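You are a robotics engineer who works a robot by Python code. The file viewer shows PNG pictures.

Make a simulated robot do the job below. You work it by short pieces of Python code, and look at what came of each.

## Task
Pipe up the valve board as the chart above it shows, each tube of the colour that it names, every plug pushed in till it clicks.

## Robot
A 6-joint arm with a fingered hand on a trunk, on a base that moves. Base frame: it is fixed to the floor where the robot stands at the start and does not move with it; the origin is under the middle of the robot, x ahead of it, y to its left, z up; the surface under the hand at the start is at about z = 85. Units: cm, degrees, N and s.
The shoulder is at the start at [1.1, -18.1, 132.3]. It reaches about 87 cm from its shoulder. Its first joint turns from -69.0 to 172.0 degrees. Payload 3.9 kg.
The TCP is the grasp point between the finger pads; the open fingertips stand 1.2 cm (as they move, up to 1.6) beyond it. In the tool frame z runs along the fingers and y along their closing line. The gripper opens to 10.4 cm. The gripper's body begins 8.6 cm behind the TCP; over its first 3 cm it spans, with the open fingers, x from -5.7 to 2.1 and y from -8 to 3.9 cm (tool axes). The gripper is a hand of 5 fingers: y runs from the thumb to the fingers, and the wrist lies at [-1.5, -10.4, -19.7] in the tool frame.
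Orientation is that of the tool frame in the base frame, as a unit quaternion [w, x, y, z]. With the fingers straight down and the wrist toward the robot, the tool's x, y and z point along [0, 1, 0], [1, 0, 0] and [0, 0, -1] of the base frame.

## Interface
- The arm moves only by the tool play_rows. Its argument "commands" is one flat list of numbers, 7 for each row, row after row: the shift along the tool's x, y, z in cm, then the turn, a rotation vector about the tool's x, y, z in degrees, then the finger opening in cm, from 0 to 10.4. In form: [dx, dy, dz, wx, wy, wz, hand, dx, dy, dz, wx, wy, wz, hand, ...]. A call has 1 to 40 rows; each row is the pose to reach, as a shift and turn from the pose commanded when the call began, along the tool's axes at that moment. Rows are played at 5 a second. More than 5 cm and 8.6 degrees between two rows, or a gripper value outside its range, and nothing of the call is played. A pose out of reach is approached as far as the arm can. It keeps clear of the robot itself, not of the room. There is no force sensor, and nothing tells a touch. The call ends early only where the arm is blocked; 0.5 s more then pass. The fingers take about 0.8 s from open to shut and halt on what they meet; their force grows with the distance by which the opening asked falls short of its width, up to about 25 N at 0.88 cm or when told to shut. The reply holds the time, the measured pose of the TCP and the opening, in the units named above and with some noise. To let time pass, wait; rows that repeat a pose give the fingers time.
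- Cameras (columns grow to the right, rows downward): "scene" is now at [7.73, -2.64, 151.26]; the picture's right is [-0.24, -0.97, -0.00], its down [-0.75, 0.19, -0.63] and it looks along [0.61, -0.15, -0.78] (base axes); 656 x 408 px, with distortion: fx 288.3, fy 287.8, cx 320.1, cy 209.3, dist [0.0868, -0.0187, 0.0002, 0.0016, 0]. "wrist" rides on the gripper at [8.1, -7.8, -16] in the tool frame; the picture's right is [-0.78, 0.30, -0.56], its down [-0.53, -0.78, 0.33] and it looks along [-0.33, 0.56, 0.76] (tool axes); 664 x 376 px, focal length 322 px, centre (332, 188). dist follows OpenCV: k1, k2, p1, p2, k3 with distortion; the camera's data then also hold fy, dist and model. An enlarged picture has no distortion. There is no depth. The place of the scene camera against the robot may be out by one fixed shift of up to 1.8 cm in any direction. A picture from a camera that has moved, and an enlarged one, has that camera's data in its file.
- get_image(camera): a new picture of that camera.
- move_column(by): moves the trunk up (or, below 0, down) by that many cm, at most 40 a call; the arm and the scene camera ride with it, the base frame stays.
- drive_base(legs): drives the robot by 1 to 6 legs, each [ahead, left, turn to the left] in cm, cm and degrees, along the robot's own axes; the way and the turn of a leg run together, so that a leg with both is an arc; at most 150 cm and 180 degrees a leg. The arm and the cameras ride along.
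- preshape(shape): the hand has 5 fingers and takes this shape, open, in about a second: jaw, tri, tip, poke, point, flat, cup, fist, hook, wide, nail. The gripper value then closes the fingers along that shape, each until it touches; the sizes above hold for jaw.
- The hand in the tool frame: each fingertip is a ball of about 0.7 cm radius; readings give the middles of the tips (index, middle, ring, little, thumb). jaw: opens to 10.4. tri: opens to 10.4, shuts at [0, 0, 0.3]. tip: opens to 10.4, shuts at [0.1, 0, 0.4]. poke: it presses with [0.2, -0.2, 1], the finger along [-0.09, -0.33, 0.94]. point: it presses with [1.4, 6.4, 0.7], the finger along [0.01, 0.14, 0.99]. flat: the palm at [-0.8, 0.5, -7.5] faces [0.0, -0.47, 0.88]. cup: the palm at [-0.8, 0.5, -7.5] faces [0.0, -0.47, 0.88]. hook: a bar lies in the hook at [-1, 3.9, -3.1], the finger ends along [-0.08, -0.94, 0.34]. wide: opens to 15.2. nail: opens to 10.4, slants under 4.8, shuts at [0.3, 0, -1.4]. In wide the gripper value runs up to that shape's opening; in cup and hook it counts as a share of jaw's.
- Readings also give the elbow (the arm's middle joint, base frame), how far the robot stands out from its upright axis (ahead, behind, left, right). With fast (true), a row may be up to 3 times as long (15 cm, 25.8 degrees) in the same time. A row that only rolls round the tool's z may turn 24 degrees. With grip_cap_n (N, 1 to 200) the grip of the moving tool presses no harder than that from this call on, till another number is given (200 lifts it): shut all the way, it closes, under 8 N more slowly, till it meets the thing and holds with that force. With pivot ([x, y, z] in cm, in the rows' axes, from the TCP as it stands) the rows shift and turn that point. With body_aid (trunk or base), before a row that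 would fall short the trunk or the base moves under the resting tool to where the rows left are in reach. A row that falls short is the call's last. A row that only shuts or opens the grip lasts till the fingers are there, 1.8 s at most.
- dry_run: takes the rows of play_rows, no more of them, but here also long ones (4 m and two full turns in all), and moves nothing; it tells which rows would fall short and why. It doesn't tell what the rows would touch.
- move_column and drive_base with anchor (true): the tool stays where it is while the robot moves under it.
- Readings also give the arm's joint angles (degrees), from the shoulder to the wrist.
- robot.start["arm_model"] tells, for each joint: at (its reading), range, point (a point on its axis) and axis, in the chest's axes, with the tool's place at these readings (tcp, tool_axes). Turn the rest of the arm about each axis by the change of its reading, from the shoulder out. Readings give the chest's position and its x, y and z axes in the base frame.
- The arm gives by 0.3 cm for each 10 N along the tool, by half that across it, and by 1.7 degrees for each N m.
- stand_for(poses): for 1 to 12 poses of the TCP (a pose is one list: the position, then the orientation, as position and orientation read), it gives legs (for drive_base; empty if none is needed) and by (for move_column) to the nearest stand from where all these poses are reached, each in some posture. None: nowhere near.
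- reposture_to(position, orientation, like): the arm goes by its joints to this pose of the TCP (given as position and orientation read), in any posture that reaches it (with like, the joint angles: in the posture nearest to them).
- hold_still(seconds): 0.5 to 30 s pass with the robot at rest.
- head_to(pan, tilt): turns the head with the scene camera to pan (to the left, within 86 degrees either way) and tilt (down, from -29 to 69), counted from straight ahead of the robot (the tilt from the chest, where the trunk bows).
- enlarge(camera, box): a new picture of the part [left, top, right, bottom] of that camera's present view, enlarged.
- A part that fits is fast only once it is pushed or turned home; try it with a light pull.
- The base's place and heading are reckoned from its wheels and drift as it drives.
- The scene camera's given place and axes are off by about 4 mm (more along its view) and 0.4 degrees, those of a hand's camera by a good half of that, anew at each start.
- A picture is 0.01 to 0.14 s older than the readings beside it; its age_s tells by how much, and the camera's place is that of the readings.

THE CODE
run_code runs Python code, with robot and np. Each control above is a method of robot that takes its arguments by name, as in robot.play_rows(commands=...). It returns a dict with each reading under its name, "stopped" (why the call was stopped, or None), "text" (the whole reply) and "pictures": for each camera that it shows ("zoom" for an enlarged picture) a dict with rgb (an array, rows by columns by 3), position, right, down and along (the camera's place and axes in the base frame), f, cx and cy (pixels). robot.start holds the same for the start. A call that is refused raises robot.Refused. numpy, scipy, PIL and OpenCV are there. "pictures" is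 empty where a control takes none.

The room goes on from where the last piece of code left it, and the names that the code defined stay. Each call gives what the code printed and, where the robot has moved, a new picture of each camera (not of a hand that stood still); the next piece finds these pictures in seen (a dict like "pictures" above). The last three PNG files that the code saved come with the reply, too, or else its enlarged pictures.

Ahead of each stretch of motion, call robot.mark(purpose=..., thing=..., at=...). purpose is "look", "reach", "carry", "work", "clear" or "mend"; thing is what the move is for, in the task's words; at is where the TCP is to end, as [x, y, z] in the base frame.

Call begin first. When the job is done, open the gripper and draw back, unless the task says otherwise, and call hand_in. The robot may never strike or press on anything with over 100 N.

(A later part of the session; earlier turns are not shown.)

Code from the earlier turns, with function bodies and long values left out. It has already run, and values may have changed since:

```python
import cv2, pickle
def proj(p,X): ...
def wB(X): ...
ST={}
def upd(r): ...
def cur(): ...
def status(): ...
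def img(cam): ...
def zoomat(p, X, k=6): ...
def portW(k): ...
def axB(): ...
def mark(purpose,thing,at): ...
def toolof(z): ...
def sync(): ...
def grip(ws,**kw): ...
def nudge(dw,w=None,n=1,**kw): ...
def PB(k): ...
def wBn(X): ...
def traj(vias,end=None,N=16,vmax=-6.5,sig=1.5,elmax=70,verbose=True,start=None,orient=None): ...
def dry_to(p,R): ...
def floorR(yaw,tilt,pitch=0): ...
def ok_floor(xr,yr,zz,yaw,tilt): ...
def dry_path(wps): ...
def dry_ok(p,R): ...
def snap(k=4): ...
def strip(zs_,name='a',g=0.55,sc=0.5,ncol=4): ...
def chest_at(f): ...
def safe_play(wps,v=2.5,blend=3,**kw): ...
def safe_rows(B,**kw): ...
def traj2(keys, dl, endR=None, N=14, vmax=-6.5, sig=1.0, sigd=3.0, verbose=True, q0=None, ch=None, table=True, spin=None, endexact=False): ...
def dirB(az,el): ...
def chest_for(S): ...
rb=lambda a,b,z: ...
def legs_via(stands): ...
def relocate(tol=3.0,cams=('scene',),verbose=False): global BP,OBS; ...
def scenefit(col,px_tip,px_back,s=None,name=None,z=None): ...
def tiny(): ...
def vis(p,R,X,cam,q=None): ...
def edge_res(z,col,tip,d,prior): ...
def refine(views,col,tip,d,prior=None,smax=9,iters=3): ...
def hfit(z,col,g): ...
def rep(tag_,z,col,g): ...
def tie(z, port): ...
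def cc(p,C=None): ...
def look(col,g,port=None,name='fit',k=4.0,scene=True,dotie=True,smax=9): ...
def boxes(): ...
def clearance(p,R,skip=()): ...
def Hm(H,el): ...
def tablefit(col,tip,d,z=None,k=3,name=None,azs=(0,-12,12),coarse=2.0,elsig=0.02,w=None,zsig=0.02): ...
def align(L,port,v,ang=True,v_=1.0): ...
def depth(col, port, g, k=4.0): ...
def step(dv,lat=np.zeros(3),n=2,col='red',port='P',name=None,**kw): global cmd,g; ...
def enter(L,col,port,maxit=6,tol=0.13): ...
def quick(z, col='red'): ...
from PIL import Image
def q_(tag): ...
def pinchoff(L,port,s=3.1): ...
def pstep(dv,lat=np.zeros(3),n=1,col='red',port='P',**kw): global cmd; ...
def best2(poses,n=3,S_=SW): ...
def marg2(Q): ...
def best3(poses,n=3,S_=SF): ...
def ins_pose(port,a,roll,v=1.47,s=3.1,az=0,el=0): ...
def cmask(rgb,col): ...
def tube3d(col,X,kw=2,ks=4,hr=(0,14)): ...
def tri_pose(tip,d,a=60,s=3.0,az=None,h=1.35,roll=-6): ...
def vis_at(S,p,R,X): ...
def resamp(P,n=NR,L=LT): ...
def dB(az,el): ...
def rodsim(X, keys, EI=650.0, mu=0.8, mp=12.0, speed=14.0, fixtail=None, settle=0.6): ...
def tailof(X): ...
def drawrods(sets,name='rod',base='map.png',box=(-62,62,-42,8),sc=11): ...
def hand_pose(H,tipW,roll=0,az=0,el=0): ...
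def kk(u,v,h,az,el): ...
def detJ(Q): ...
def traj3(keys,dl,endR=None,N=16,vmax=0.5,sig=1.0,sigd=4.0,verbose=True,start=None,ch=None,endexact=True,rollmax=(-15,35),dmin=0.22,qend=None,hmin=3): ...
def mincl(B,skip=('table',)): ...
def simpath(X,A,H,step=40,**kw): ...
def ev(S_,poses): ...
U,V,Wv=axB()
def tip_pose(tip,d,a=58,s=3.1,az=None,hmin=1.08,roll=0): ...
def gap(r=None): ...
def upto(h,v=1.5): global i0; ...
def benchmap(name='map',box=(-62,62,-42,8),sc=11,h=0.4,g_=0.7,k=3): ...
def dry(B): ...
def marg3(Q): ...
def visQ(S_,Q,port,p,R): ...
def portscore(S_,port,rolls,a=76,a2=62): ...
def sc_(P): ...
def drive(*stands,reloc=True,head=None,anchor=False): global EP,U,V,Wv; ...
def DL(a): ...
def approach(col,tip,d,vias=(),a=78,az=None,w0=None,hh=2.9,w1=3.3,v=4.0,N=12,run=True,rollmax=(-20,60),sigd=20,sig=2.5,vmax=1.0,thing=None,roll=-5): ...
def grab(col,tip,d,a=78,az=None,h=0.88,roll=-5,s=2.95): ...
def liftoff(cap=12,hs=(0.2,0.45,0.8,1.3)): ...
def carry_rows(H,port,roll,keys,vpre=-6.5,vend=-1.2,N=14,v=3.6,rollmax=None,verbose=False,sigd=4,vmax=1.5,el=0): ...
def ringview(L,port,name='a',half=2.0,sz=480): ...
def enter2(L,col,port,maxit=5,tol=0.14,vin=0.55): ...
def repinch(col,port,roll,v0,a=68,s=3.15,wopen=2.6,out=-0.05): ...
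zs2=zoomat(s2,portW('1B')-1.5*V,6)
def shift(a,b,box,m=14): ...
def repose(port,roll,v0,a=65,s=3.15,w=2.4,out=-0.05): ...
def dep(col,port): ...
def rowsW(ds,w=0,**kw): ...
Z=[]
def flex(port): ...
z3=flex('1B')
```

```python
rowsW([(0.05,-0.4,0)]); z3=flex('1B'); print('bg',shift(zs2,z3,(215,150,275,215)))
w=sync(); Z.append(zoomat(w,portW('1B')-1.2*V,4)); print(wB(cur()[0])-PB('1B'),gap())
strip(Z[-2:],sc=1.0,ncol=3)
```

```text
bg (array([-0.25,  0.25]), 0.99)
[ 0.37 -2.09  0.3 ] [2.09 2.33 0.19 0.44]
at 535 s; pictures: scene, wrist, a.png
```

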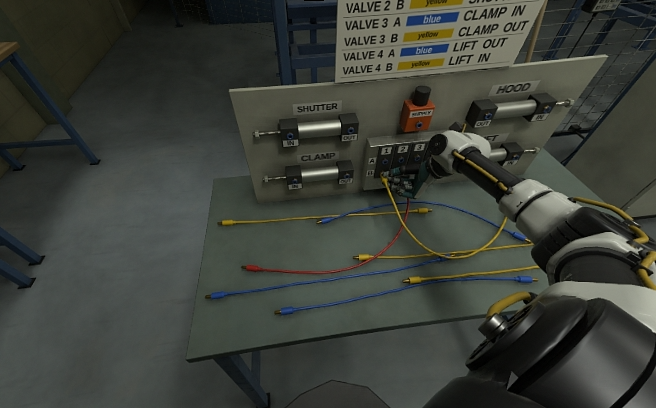

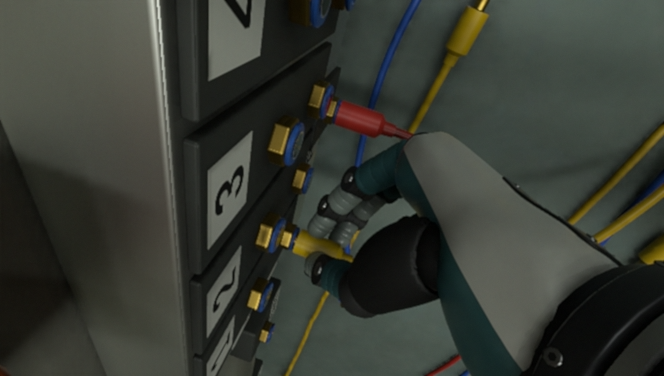

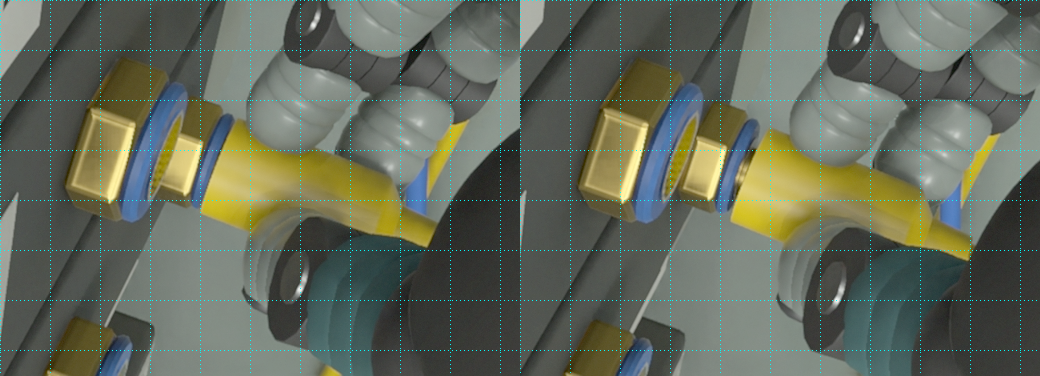

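```python
rowsW([(0,-0.35,-0.05)]); z3=flex('1B'); print('bg',shift(zs2,z3,(215,150,275,215)))
w=sync(); Z.append(zoomat(w,portW('1B')-1.2*V,4)); print(wB(cur()[0])-PB('1B'),gap())
strip(Z[-2:],sc=1.0,ncol=3)
```

```text
bg (array([-3.  ,  0.25]), 0.99)
[ 0.39 -2.41  0.33] [2.07 2.24 0.19 0.5 ]
at 535 s; pictures: scene, wrist, a.png
```

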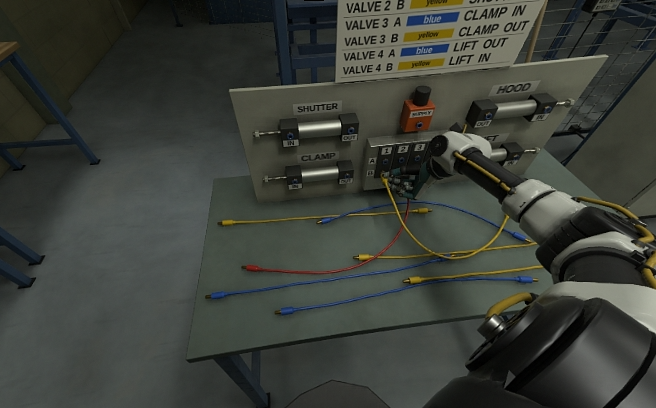

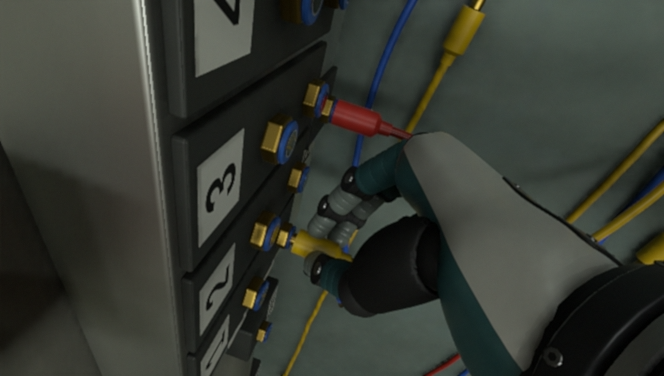

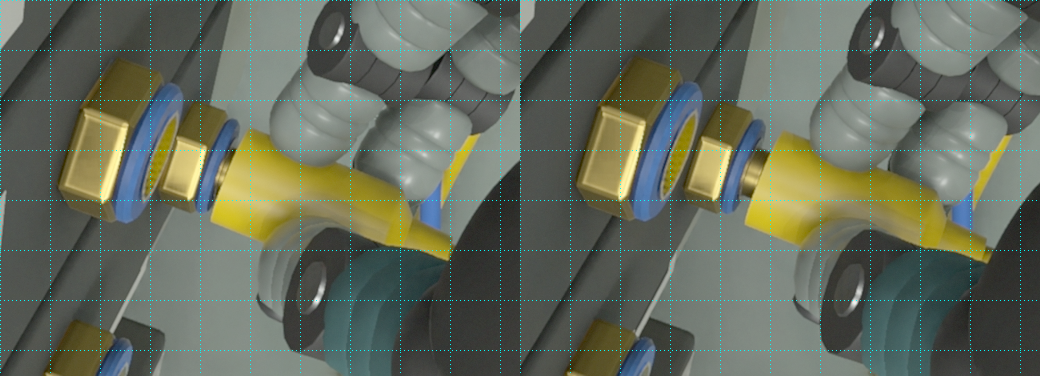

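```python
w=sync(); s=img('scene')
z1=zoomat(w,portW('P')-0.5*V,6); z2_=zoomat(s,portW('P')-0.5*V,6)
def crop(z,X,half=2.2,sz=420,g_=0.6):
    c=cc(z); px=proj(c,X); f=c['f']/((X-c['position'])@c['along']); k=sz/(2*half*f)
    return cv2.warpAffine((255*(z['rgb']/255.)**g_).astype(np.uint8),np.array([[k,0,sz/2-k*px[0]],[0,k,sz/2-k*px[1]]]),(sz,sz),flags=cv2.INTER_CUBIC)
Image.fromarray(np.hstack([crop(z1,portW('P')-0.5*V),crop(Z[-4],portW('1B')-0.5*V),crop(Z[-3],portW('1B')-0.5*V)])).save('a.png')
```

```text
at 535 s; pictures: a.png
```

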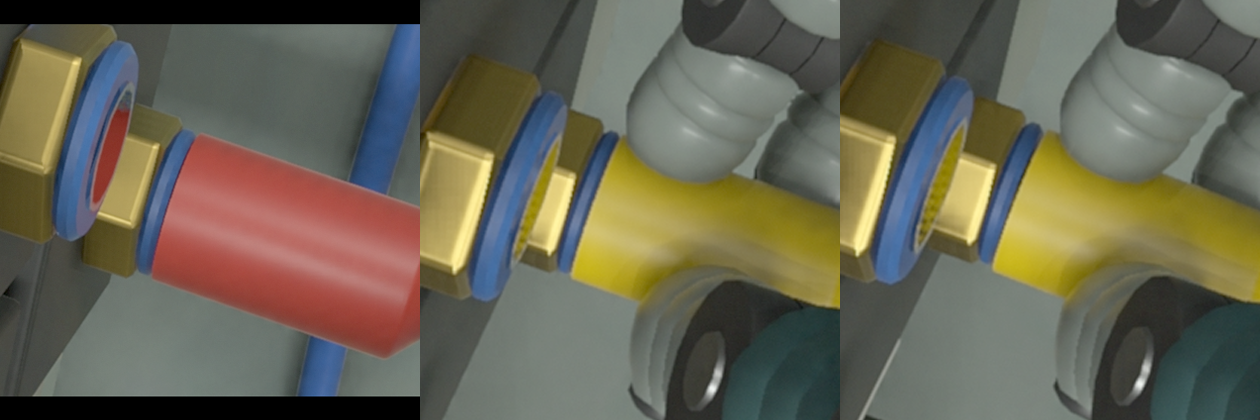

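```python
mark('work','yellow tube plug into port 1B',cur()[0])
grip([2.4]); g=repose('1B',70,1.15,a=66,w=2.4,s=3.2,out=-0.1)
L=look('yellow',g,'1B',dotie=True); print(pinchoff(L,'1B',3.1))
```

```text
2 rows; err uvh [ 0.07 -0.01  0.1 ] ang 0.28 w 2.58 tcp [-6.58 -2.21 12.04]
t 537.8 tool tip [2.75 0.1  1.6 ] s 2.95 out 0.07 a 66.3 yaw 0.2 pts [33, 34] | rel port [-0.09  1.09 -0.01] az -0.5 el -0.3 ties [None, ([0.0, -0.01], 2)]
[-0.12  0.  ]
at 538 s; pictures: scene, wrist, fit.png
```

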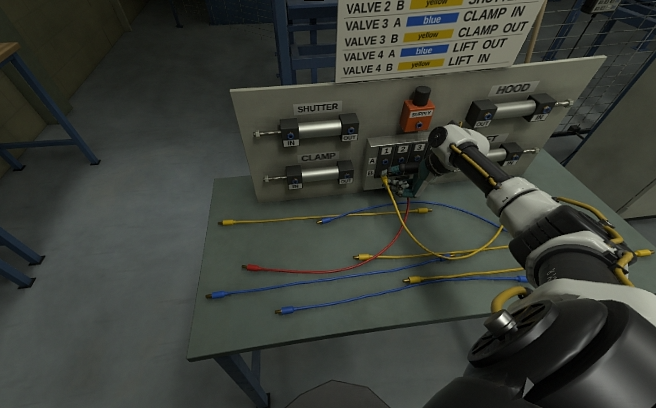

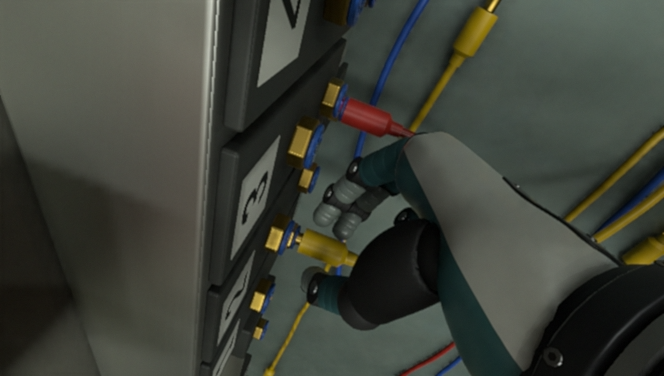

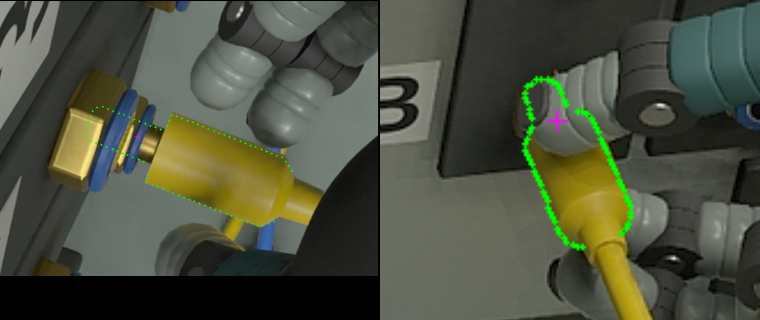

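```python
g=L['H']; p,R=cur(); n_=R@np.cross(g[1],[0,1,0])
nudge(-0.25*V+0.15*n_,w=2.0)
r=grip([0],grip_cap_n=14); print(gap()); zs2=flex('1B'); Z=[zoomat(sync(),portW('1B')-1.2*V,4)]; print(wB(cur()[0])-PB('1B'))
def st(port,box=(215,150,275,215)):
    z3=flex(port); w=sync(); Z.append(zoomat(w,portW(port)-1.2*V,4)); print('t',ST['clock'],'flex',shift(zs2,z3,box)[0],'tcp',wB(cur()[0])-PB(port),gap())
rowsW([(-0.03,0.3,0),(-0.06,0.6,0),(-0.09,0.9,0),(-0.1,1.15,0)],grip_cap_n=25); st('1B')
strip(Z,sc=1.0,ncol=3)
```

```text
[2.47 2.37 0.23 0.44]
[-0.13 -2.34  0.09]
t 540.9 flex [0.75 5.25] tcp [ 0.05 -1.74  0.04] [2.41 2.3  0.22 0.41]
at 541 s; pictures: scene, wrist, a.png
```

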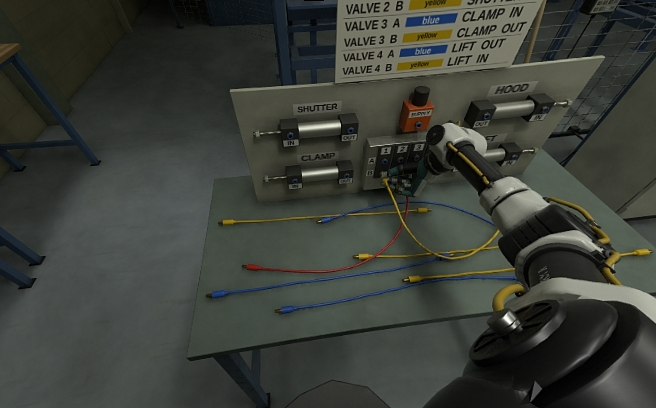

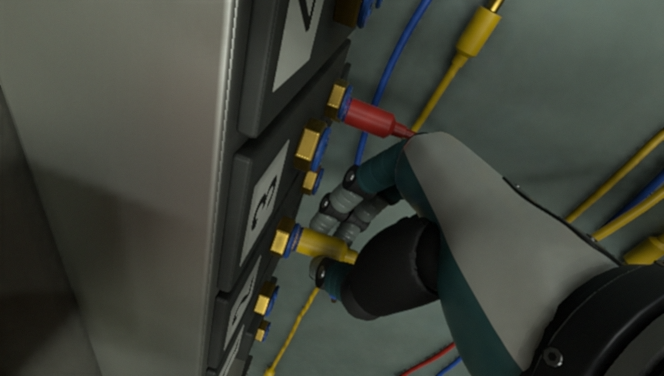

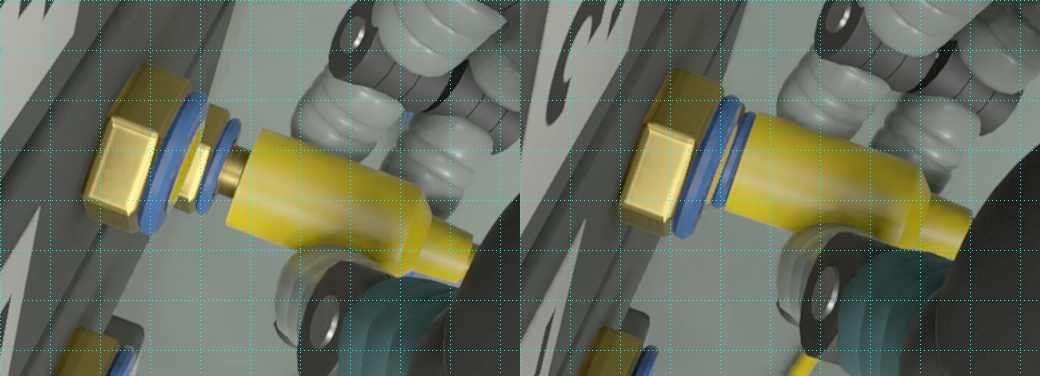

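```python
def joint(port,k=6):
    w=sync(); z=zoomat(w,portW(port)-0.3*V,k); return crop(z,portW(port)-0.3*V,half=1.4,sz=420)
J=[joint('1B')]; Image.fromarray(np.hstack(J+[joint('P')])).save('a.png')
```

```text
at 541 s; pictures: a.png
```

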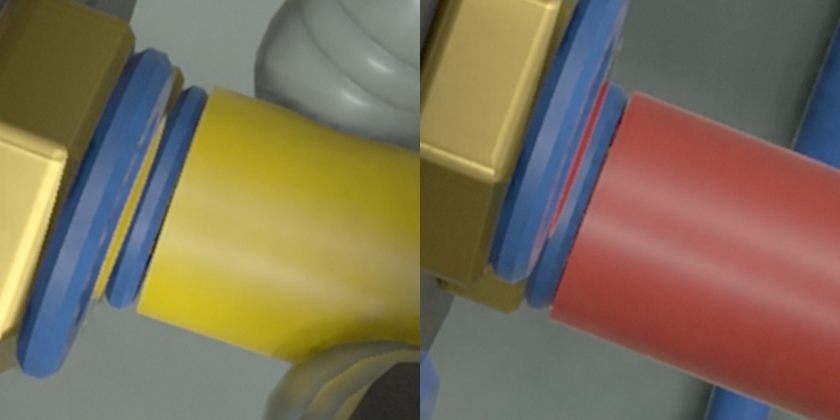

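```python
rowsW([(-0.03,0.2,0),(-0.05,0.38,0)]); st('1B'); J.append(joint('1B')); Image.fromarray(np.hstack(J)).save('b.png'); strip(Z[-2:],sc=0.8)
```

```text
t 541.7 flex [-0.25  5.25] tcp [-0.01 -1.71  0.07] [2.37 2.26 0.21 0.41]
at 542 s; pictures: scene, wrist, b.png, a.png
```

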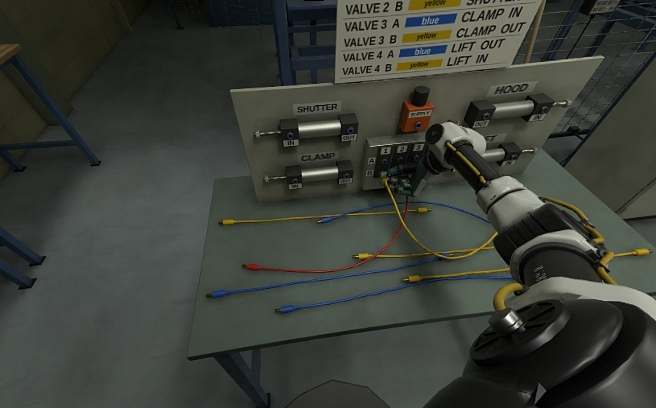

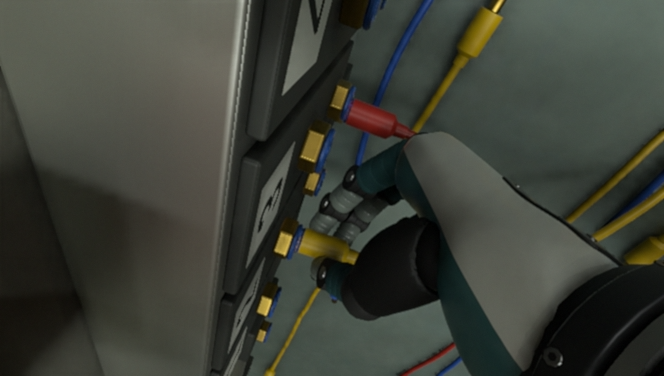

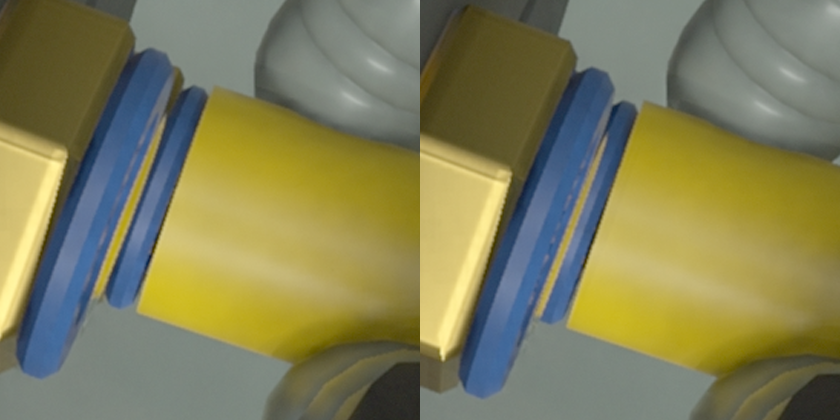

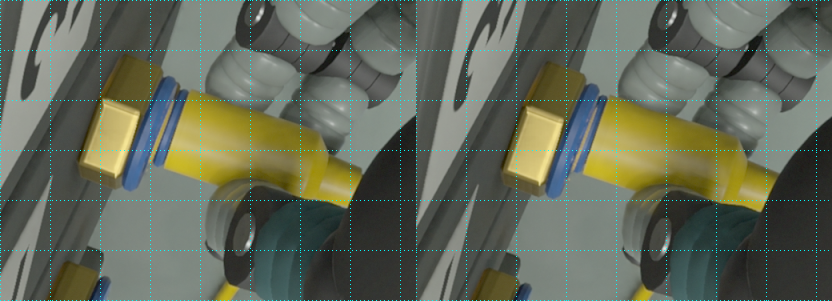

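```python
rowsW([(0.05,-0.5,0),(0.12,-1.0,0),(0.17,-1.45,0)]); st('1B'); J.append(joint('1B')); Image.fromarray(np.hstack(J[-2:])).save('b.png'); strip(Z[-2:],sc=0.8)
```

```text
t 542.7 flex [-2.25  0.5 ] tcp [-0.01 -1.92  0.1 ] [2.36 2.16 0.12 0.38]
at 543 s; pictures: scene, wrist, b.png, a.png
```

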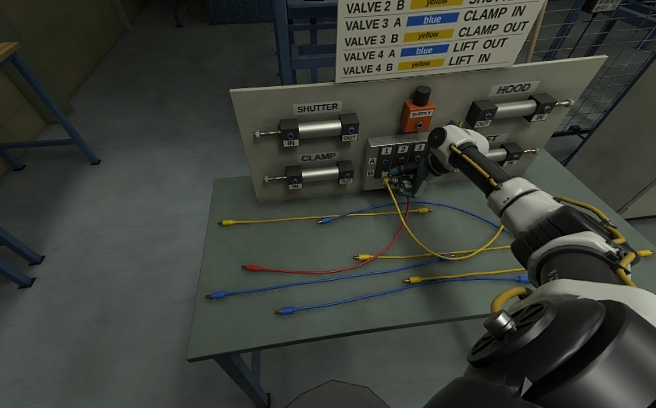

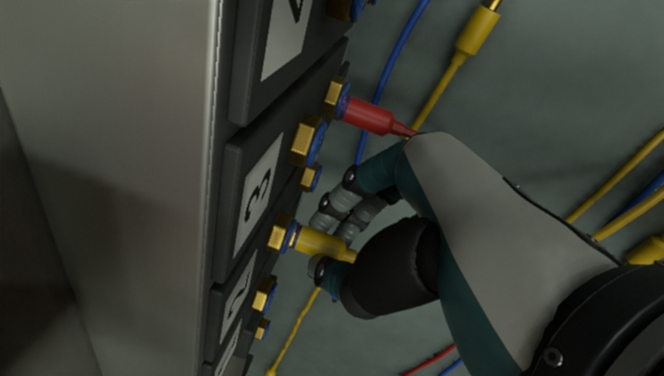

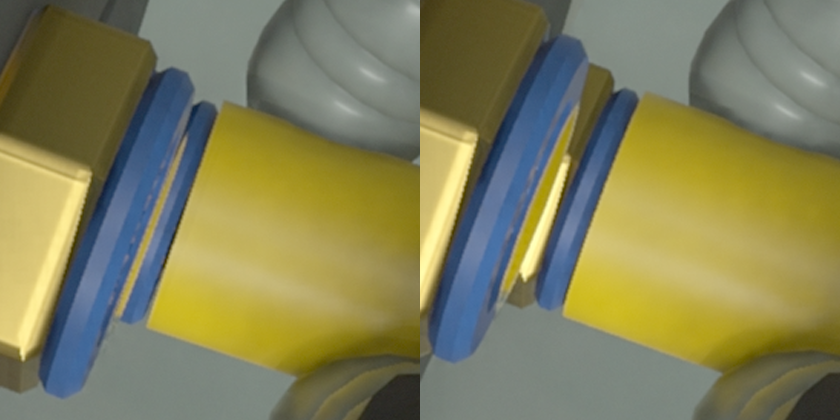

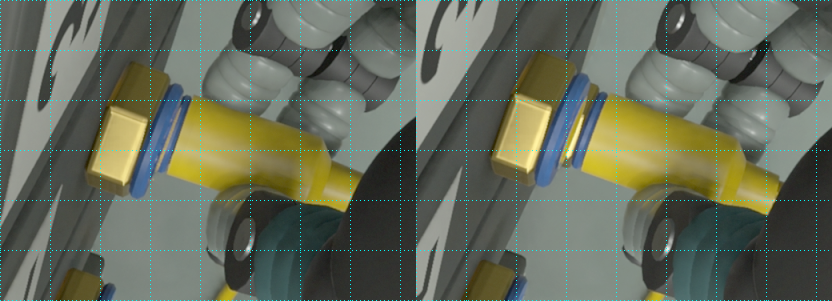

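```python
cmdv=-2.26; J=[J[-1]]
for i in range(2):
    rowsW([(0.02,-0.2,0)]); cmdv-=0.2; st('1B'); print('   give',round(cmdv-(wB(cur()[0])-PB('1B'))[1],2)); J.append(joint('1B'))
Image.fromarray(np.hstack(J)).save('b.png'); strip(Z[-3:],sc=0.7)
```

```text
t 543.2 flex [-2.25  0.25] tcp [-0.01 -2.06  0.11] [2.39 2.19 0.2  0.38]
   give -0.4
t 543.8 flex [-2.25  0.25] tcp [-0.04 -2.29  0.17] [2.39 2.19 0.2  0.38]
   give -0.37
at 544 s; pictures: scene, wrist, b.png, a.png
```

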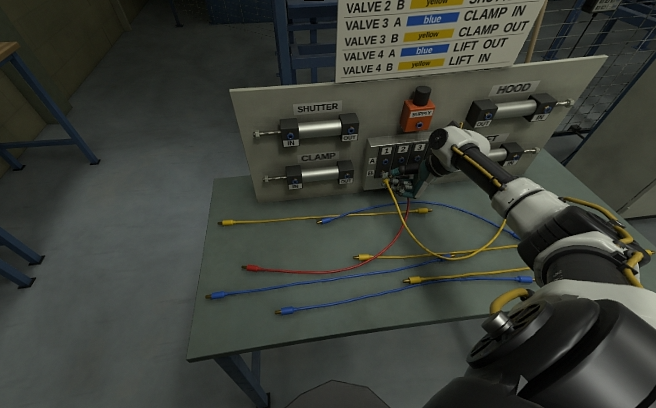

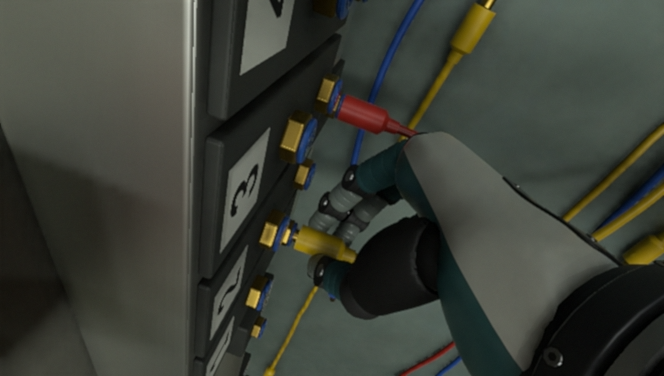

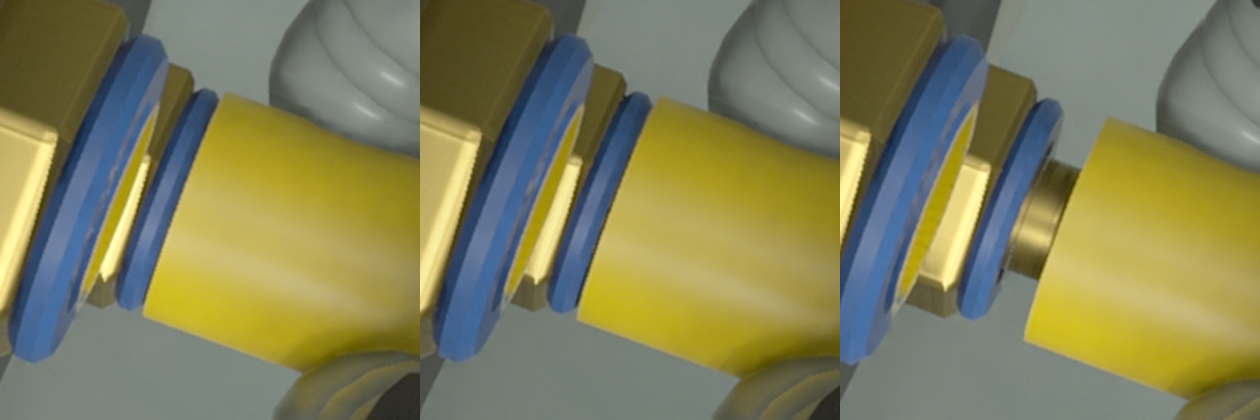

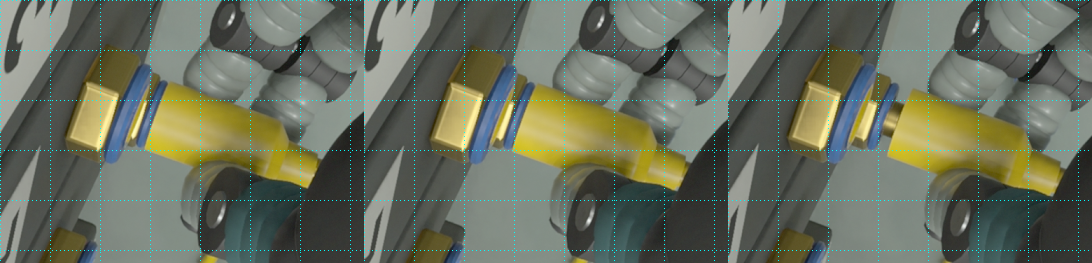

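```python
import inspect
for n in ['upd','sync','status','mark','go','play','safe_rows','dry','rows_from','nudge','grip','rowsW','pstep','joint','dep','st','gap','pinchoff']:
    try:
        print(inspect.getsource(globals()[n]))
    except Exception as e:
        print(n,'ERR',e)
```

```text
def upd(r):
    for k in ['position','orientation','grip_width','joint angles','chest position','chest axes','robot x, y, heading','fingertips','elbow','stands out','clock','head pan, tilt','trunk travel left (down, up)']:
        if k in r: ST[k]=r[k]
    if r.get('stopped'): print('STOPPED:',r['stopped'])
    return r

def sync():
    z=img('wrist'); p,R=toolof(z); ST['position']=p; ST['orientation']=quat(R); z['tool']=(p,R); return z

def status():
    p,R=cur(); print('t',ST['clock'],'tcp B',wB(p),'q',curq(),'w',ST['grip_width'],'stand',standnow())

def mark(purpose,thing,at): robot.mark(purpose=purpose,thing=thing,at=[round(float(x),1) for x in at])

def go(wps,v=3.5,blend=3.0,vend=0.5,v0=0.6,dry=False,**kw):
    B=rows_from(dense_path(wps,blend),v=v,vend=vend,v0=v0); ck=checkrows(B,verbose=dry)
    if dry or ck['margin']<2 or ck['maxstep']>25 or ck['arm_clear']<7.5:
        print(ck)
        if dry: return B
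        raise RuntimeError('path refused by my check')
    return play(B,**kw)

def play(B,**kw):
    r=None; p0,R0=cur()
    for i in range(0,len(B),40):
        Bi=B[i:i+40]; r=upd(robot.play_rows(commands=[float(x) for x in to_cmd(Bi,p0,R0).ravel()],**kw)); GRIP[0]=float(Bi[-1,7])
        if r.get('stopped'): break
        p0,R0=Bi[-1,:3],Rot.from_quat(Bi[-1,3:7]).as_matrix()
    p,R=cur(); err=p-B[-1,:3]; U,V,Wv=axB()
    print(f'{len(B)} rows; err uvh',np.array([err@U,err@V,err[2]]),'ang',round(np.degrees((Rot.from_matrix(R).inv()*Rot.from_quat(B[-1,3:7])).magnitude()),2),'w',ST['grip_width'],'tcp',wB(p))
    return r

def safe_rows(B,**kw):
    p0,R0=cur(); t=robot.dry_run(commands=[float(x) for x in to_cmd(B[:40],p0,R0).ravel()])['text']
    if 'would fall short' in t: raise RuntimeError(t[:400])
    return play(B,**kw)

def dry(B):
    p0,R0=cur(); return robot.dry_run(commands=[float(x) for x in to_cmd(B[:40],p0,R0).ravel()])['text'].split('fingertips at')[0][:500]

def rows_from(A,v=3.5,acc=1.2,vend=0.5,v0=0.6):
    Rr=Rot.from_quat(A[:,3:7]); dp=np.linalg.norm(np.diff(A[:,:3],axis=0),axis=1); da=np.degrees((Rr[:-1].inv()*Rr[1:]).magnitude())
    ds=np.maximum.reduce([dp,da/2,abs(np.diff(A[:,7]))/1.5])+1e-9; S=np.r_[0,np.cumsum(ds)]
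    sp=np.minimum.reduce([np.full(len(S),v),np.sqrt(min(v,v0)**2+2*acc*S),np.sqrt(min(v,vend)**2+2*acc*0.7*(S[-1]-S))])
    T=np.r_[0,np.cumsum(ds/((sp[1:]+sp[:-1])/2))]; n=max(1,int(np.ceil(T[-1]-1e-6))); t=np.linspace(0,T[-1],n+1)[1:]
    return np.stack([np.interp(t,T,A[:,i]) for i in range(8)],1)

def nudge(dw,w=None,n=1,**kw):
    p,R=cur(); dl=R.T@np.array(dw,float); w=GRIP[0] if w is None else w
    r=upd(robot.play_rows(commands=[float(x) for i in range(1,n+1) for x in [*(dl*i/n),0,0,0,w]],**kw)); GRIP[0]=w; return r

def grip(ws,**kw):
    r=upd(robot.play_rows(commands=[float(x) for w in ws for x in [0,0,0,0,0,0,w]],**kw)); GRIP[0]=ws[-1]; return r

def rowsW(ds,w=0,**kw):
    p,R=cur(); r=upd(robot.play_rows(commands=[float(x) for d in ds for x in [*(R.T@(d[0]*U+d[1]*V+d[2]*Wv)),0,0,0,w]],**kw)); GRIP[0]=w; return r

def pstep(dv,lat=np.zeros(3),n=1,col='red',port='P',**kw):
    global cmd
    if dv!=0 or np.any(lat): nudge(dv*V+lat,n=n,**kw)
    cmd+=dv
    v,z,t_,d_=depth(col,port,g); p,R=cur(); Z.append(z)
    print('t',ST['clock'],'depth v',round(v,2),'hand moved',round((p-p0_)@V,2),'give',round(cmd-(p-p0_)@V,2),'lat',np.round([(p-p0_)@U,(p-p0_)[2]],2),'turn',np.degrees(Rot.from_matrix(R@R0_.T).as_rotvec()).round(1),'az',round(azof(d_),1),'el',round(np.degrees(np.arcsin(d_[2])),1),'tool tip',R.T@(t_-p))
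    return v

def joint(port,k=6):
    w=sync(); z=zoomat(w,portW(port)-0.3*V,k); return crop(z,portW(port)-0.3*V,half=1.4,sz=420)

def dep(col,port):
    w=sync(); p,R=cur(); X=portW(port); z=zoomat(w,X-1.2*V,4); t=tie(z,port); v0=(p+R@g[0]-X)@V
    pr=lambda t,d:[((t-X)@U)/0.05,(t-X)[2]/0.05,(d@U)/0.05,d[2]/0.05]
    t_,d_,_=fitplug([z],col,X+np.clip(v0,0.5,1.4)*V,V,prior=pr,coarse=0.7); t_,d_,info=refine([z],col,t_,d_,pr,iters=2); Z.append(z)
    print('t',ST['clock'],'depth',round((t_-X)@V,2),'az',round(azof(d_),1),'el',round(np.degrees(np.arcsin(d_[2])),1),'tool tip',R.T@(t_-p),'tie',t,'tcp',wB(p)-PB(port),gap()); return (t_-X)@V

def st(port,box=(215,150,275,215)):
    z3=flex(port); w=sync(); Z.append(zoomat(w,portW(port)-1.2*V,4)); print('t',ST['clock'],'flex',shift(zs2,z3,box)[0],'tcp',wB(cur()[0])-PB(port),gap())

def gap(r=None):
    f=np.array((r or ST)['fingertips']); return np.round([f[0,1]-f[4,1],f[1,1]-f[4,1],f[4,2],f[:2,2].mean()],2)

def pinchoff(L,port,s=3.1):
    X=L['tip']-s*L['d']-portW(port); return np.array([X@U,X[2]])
at 544 s; pictures: none, as the robot has not moved
```

```python
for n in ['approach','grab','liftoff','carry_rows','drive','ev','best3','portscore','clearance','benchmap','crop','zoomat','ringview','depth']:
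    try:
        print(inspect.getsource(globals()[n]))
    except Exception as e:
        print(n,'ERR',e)
status()
```

```text
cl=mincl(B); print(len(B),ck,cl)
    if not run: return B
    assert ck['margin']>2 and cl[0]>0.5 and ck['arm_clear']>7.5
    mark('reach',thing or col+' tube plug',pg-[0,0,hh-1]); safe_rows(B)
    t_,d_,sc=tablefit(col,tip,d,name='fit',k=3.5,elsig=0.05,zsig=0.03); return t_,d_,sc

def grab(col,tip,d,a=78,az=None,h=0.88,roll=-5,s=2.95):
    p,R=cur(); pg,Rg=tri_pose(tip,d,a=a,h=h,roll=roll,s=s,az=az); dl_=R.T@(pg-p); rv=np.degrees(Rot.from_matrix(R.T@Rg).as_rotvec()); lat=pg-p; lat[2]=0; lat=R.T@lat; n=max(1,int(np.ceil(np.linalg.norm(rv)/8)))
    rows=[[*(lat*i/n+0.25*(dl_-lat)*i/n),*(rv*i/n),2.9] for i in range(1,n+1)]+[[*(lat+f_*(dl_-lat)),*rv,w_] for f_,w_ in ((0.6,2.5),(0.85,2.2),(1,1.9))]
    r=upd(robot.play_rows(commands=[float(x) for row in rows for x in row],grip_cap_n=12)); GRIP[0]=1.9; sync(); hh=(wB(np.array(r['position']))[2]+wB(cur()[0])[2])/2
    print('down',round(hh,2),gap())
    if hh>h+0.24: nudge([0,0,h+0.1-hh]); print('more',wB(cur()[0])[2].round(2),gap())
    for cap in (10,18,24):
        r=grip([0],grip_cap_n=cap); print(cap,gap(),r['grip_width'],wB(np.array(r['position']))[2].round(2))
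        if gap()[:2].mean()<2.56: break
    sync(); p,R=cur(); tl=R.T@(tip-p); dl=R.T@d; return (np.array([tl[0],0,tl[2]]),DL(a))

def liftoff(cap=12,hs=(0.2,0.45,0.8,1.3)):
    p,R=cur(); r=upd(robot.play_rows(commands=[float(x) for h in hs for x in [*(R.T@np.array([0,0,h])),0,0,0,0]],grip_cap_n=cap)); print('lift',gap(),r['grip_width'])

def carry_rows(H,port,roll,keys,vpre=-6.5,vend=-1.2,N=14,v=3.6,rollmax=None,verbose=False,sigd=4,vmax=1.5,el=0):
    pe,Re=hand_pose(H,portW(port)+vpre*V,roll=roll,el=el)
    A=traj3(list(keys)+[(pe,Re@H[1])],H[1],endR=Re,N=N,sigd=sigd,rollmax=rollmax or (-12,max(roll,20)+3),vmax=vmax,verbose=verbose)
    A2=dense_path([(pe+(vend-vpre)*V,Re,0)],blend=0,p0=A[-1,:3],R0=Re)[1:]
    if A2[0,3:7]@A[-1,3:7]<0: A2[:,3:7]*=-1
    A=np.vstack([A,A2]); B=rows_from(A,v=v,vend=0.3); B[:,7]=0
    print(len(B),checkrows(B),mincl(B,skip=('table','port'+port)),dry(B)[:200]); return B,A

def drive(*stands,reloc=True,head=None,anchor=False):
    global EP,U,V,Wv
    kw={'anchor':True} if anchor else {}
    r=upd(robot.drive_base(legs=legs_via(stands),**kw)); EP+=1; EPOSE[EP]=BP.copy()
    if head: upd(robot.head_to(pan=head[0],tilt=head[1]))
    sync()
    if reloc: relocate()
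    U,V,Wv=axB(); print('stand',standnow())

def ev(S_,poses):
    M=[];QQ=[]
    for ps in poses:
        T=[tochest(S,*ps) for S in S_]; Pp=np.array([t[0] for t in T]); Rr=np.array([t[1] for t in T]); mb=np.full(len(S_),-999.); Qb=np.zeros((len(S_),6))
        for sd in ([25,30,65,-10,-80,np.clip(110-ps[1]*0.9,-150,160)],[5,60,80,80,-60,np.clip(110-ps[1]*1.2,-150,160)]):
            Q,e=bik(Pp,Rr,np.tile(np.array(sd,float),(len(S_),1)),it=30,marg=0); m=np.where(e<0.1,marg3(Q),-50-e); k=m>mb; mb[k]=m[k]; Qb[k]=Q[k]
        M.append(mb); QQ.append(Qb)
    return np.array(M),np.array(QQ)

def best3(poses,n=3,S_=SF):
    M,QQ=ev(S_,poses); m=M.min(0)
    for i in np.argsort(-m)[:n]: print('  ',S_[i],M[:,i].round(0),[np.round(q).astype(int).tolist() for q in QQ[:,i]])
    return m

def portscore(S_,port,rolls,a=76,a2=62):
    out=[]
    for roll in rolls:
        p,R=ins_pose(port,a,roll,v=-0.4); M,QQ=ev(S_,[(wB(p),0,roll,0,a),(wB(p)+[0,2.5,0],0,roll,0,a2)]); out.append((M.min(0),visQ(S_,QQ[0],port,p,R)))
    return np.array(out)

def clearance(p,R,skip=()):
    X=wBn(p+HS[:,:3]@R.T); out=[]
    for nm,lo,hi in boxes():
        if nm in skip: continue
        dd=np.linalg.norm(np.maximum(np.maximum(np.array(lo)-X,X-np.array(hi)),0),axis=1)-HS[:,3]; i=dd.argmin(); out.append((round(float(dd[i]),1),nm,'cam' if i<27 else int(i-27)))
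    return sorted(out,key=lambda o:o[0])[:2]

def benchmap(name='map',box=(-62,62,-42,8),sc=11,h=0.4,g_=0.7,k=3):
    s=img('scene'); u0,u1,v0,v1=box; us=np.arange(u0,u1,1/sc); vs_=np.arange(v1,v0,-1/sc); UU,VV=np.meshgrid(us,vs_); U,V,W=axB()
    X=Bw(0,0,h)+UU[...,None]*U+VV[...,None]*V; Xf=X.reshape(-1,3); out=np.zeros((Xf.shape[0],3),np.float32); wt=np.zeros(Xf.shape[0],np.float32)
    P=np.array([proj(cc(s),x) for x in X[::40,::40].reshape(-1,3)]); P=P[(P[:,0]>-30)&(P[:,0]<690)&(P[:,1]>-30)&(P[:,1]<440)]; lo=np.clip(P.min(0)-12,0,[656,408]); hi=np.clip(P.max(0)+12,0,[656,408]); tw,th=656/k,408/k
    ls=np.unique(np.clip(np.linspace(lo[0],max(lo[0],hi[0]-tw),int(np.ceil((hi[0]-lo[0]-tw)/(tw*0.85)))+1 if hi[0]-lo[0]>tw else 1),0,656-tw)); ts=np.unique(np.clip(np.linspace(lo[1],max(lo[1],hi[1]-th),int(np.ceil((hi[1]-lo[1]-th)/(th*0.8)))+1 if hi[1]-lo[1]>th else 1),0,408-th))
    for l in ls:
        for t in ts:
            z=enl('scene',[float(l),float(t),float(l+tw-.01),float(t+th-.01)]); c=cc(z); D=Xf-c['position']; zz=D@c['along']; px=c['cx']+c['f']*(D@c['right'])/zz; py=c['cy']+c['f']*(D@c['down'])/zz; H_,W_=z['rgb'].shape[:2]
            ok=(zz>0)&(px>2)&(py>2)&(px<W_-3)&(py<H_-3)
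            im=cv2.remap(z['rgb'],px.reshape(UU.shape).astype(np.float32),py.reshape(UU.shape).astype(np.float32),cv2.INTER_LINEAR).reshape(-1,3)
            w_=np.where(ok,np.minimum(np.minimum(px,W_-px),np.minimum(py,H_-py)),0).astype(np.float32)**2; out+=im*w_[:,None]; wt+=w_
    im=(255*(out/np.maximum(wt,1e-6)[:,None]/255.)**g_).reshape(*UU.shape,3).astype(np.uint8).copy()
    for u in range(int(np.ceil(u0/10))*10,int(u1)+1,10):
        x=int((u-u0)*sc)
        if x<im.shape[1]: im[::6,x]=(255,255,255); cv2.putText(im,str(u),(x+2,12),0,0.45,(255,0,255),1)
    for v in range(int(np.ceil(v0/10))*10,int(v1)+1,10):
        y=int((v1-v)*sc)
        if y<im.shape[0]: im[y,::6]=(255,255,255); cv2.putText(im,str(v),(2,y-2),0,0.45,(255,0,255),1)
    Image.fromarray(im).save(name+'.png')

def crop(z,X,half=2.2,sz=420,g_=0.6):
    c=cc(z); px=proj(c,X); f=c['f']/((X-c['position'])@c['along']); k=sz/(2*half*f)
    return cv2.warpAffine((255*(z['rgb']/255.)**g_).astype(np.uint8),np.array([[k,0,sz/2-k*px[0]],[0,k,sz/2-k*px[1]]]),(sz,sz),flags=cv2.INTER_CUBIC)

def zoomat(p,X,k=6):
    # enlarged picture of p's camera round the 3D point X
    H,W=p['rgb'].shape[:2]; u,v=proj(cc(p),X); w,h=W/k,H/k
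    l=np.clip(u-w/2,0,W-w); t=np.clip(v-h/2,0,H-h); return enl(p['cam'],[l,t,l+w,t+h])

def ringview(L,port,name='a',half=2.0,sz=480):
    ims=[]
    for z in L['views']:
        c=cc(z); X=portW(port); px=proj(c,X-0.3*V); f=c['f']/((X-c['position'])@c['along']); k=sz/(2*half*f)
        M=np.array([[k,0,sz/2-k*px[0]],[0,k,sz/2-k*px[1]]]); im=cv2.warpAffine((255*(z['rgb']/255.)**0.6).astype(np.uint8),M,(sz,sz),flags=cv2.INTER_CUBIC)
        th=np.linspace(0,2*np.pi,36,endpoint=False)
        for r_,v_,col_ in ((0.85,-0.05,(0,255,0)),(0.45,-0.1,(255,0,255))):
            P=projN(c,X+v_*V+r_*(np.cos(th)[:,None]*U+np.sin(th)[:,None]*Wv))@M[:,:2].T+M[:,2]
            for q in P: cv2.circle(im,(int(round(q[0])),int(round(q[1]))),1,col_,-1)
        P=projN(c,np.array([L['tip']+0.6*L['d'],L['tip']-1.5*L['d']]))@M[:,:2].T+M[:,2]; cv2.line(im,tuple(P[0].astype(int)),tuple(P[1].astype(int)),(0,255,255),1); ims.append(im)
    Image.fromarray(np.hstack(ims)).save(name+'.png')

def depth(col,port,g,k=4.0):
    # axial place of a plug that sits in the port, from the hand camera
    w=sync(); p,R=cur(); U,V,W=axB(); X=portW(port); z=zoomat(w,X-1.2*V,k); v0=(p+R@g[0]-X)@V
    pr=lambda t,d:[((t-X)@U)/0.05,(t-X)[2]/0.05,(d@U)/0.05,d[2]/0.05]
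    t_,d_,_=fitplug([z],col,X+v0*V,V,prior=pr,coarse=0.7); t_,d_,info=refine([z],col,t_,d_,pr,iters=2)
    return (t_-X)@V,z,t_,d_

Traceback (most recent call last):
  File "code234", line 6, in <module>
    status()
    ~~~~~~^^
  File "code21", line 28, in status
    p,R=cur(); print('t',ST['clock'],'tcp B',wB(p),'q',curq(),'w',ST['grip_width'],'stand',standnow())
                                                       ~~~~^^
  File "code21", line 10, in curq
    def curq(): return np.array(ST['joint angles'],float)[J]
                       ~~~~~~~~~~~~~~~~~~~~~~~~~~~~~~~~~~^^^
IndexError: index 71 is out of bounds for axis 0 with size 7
at 544 s; pictures: none, as the robot has not moved
```

```python
J=[0,1,3,4,5,6]
status(); pc,Rc_=cur(); w=sync(); pa,Ra=cur(); print(wB(pc)-PB('1B'),wB(pa)-PB('1B'),gap())
Image.fromarray(np.hstack([joint('1B'),joint('P')])).save('a.png')
Image.fromarray(w['rgb']).save('b.png'); Image.fromarray(img('scene')['rgb']).save('c.png')
```

```text
t 543.8 tcp B [-6.92 -2.29 12.08] q [  7.4  60.5  69.6  87.3 -63.3 113.2] w 0.81 stand [-36.16 -70.48  27.71 134.92]
[-0.04 -2.29  0.17] [-0.04 -2.29  0.17] [2.39 2.19 0.2  0.38]
at 544 s; pictures: a.png, b.png, c.png
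```

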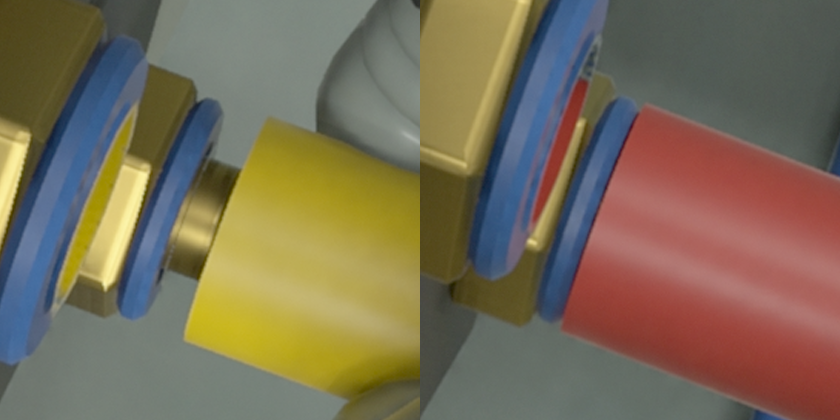

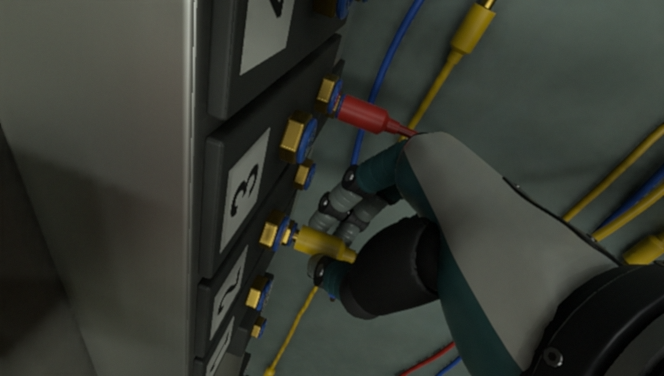

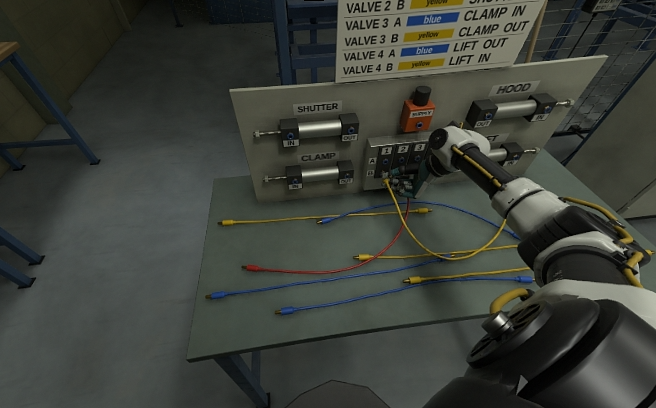

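```python
r=robot.dry_run(commands=[0,0,0,0,0,0,0]); print(r['text']); print([k for k in r])
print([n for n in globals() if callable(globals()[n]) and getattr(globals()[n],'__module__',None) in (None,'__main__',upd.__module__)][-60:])
```

```text
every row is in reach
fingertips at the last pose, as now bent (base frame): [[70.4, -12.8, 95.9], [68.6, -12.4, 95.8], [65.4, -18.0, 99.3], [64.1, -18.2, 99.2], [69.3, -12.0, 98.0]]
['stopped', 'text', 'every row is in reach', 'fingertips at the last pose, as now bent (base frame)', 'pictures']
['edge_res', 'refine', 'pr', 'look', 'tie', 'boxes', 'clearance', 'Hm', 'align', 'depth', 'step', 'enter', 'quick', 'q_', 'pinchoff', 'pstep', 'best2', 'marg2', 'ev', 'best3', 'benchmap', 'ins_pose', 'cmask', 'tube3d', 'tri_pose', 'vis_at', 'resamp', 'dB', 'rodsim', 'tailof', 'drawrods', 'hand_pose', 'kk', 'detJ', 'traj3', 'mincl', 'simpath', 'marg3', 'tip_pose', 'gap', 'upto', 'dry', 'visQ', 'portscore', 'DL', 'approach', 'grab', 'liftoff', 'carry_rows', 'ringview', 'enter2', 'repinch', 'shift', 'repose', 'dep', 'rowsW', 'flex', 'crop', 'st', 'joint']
at 544 s; pictures: scene, wrist
```

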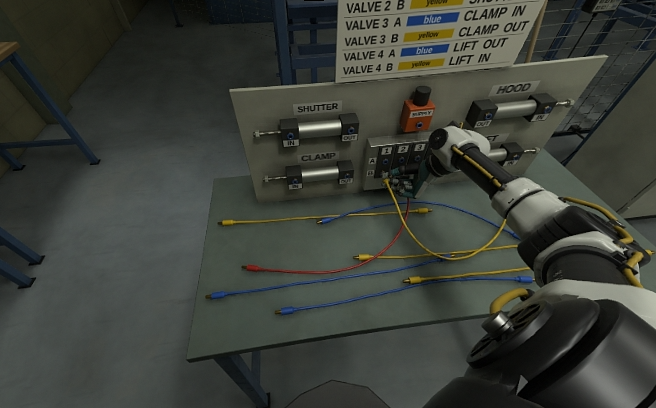

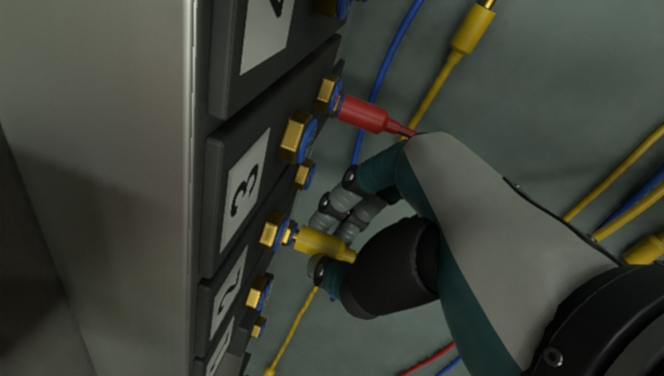

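```python
CV=[-2.66]
def mv(ds,port,**kw):
    rowsW(ds,**kw); CV[0]+=ds[-1][1]; sync(); a=wB(cur()[0])-PB(port); print('t',ST['clock'],'cmd v',round(CV[0],2),'act',a,'give',round(CV[0]-a[1],2),gap()); return joint(port)
mark('mend','yellow tube plug in valve 1 B',portW('1B')-2.0*V+[0,0,0.17])
ims=[mv([(0,-0.18,0),(0,-0.35,0)],'1B',grip_cap_n=25)]
Image.fromarray(np.hstack(ims)).save('a.png')
```

```text
t 544.8 cmd v -3.01 act [ 0.13 -2.98 -0.  ] give -0.03 [2.34 2.33 0.18 0.42]
at 545 s; pictures: scene, wrist, a.png
```

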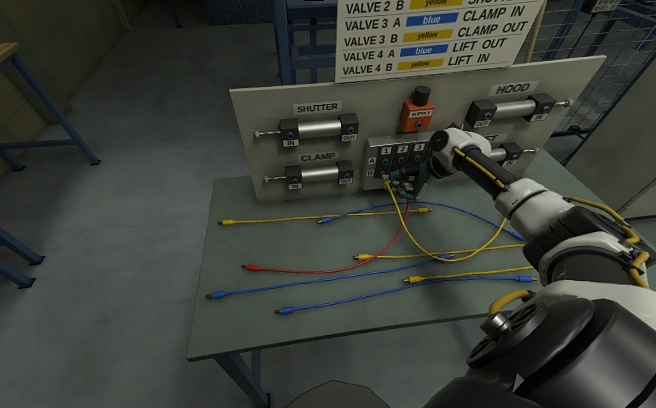

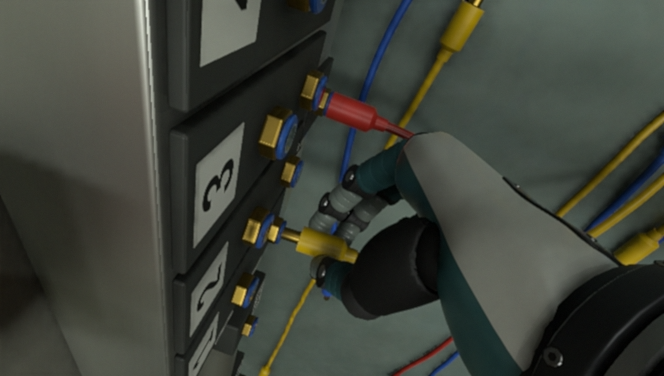

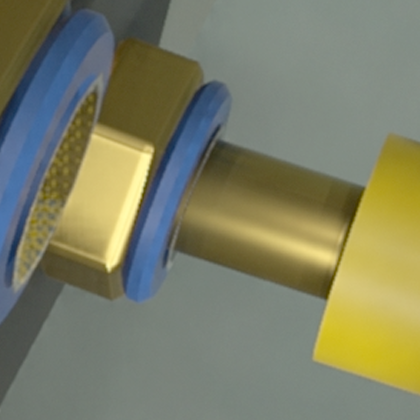

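```python
mark('work','yellow tube plug in valve 1 B',portW('1B')-1.9*V+[0,0,0.17])
ims=[mv([(-0.14,0.1,0.15),(-0.16,0.35,0.17),(-0.18,0.6,0.17),(-0.18,0.85,0.17)],'1B',grip_cap_n=25)]
Image.fromarray(np.hstack(ims)).save('a.png')
```

```text
t 545.9 cmd v -2.16 act [ 0.05 -2.4   0.04] give 0.24 [2.43 2.3  0.18 0.42]
at 546 s; pictures: scene, wrist, a.png
```

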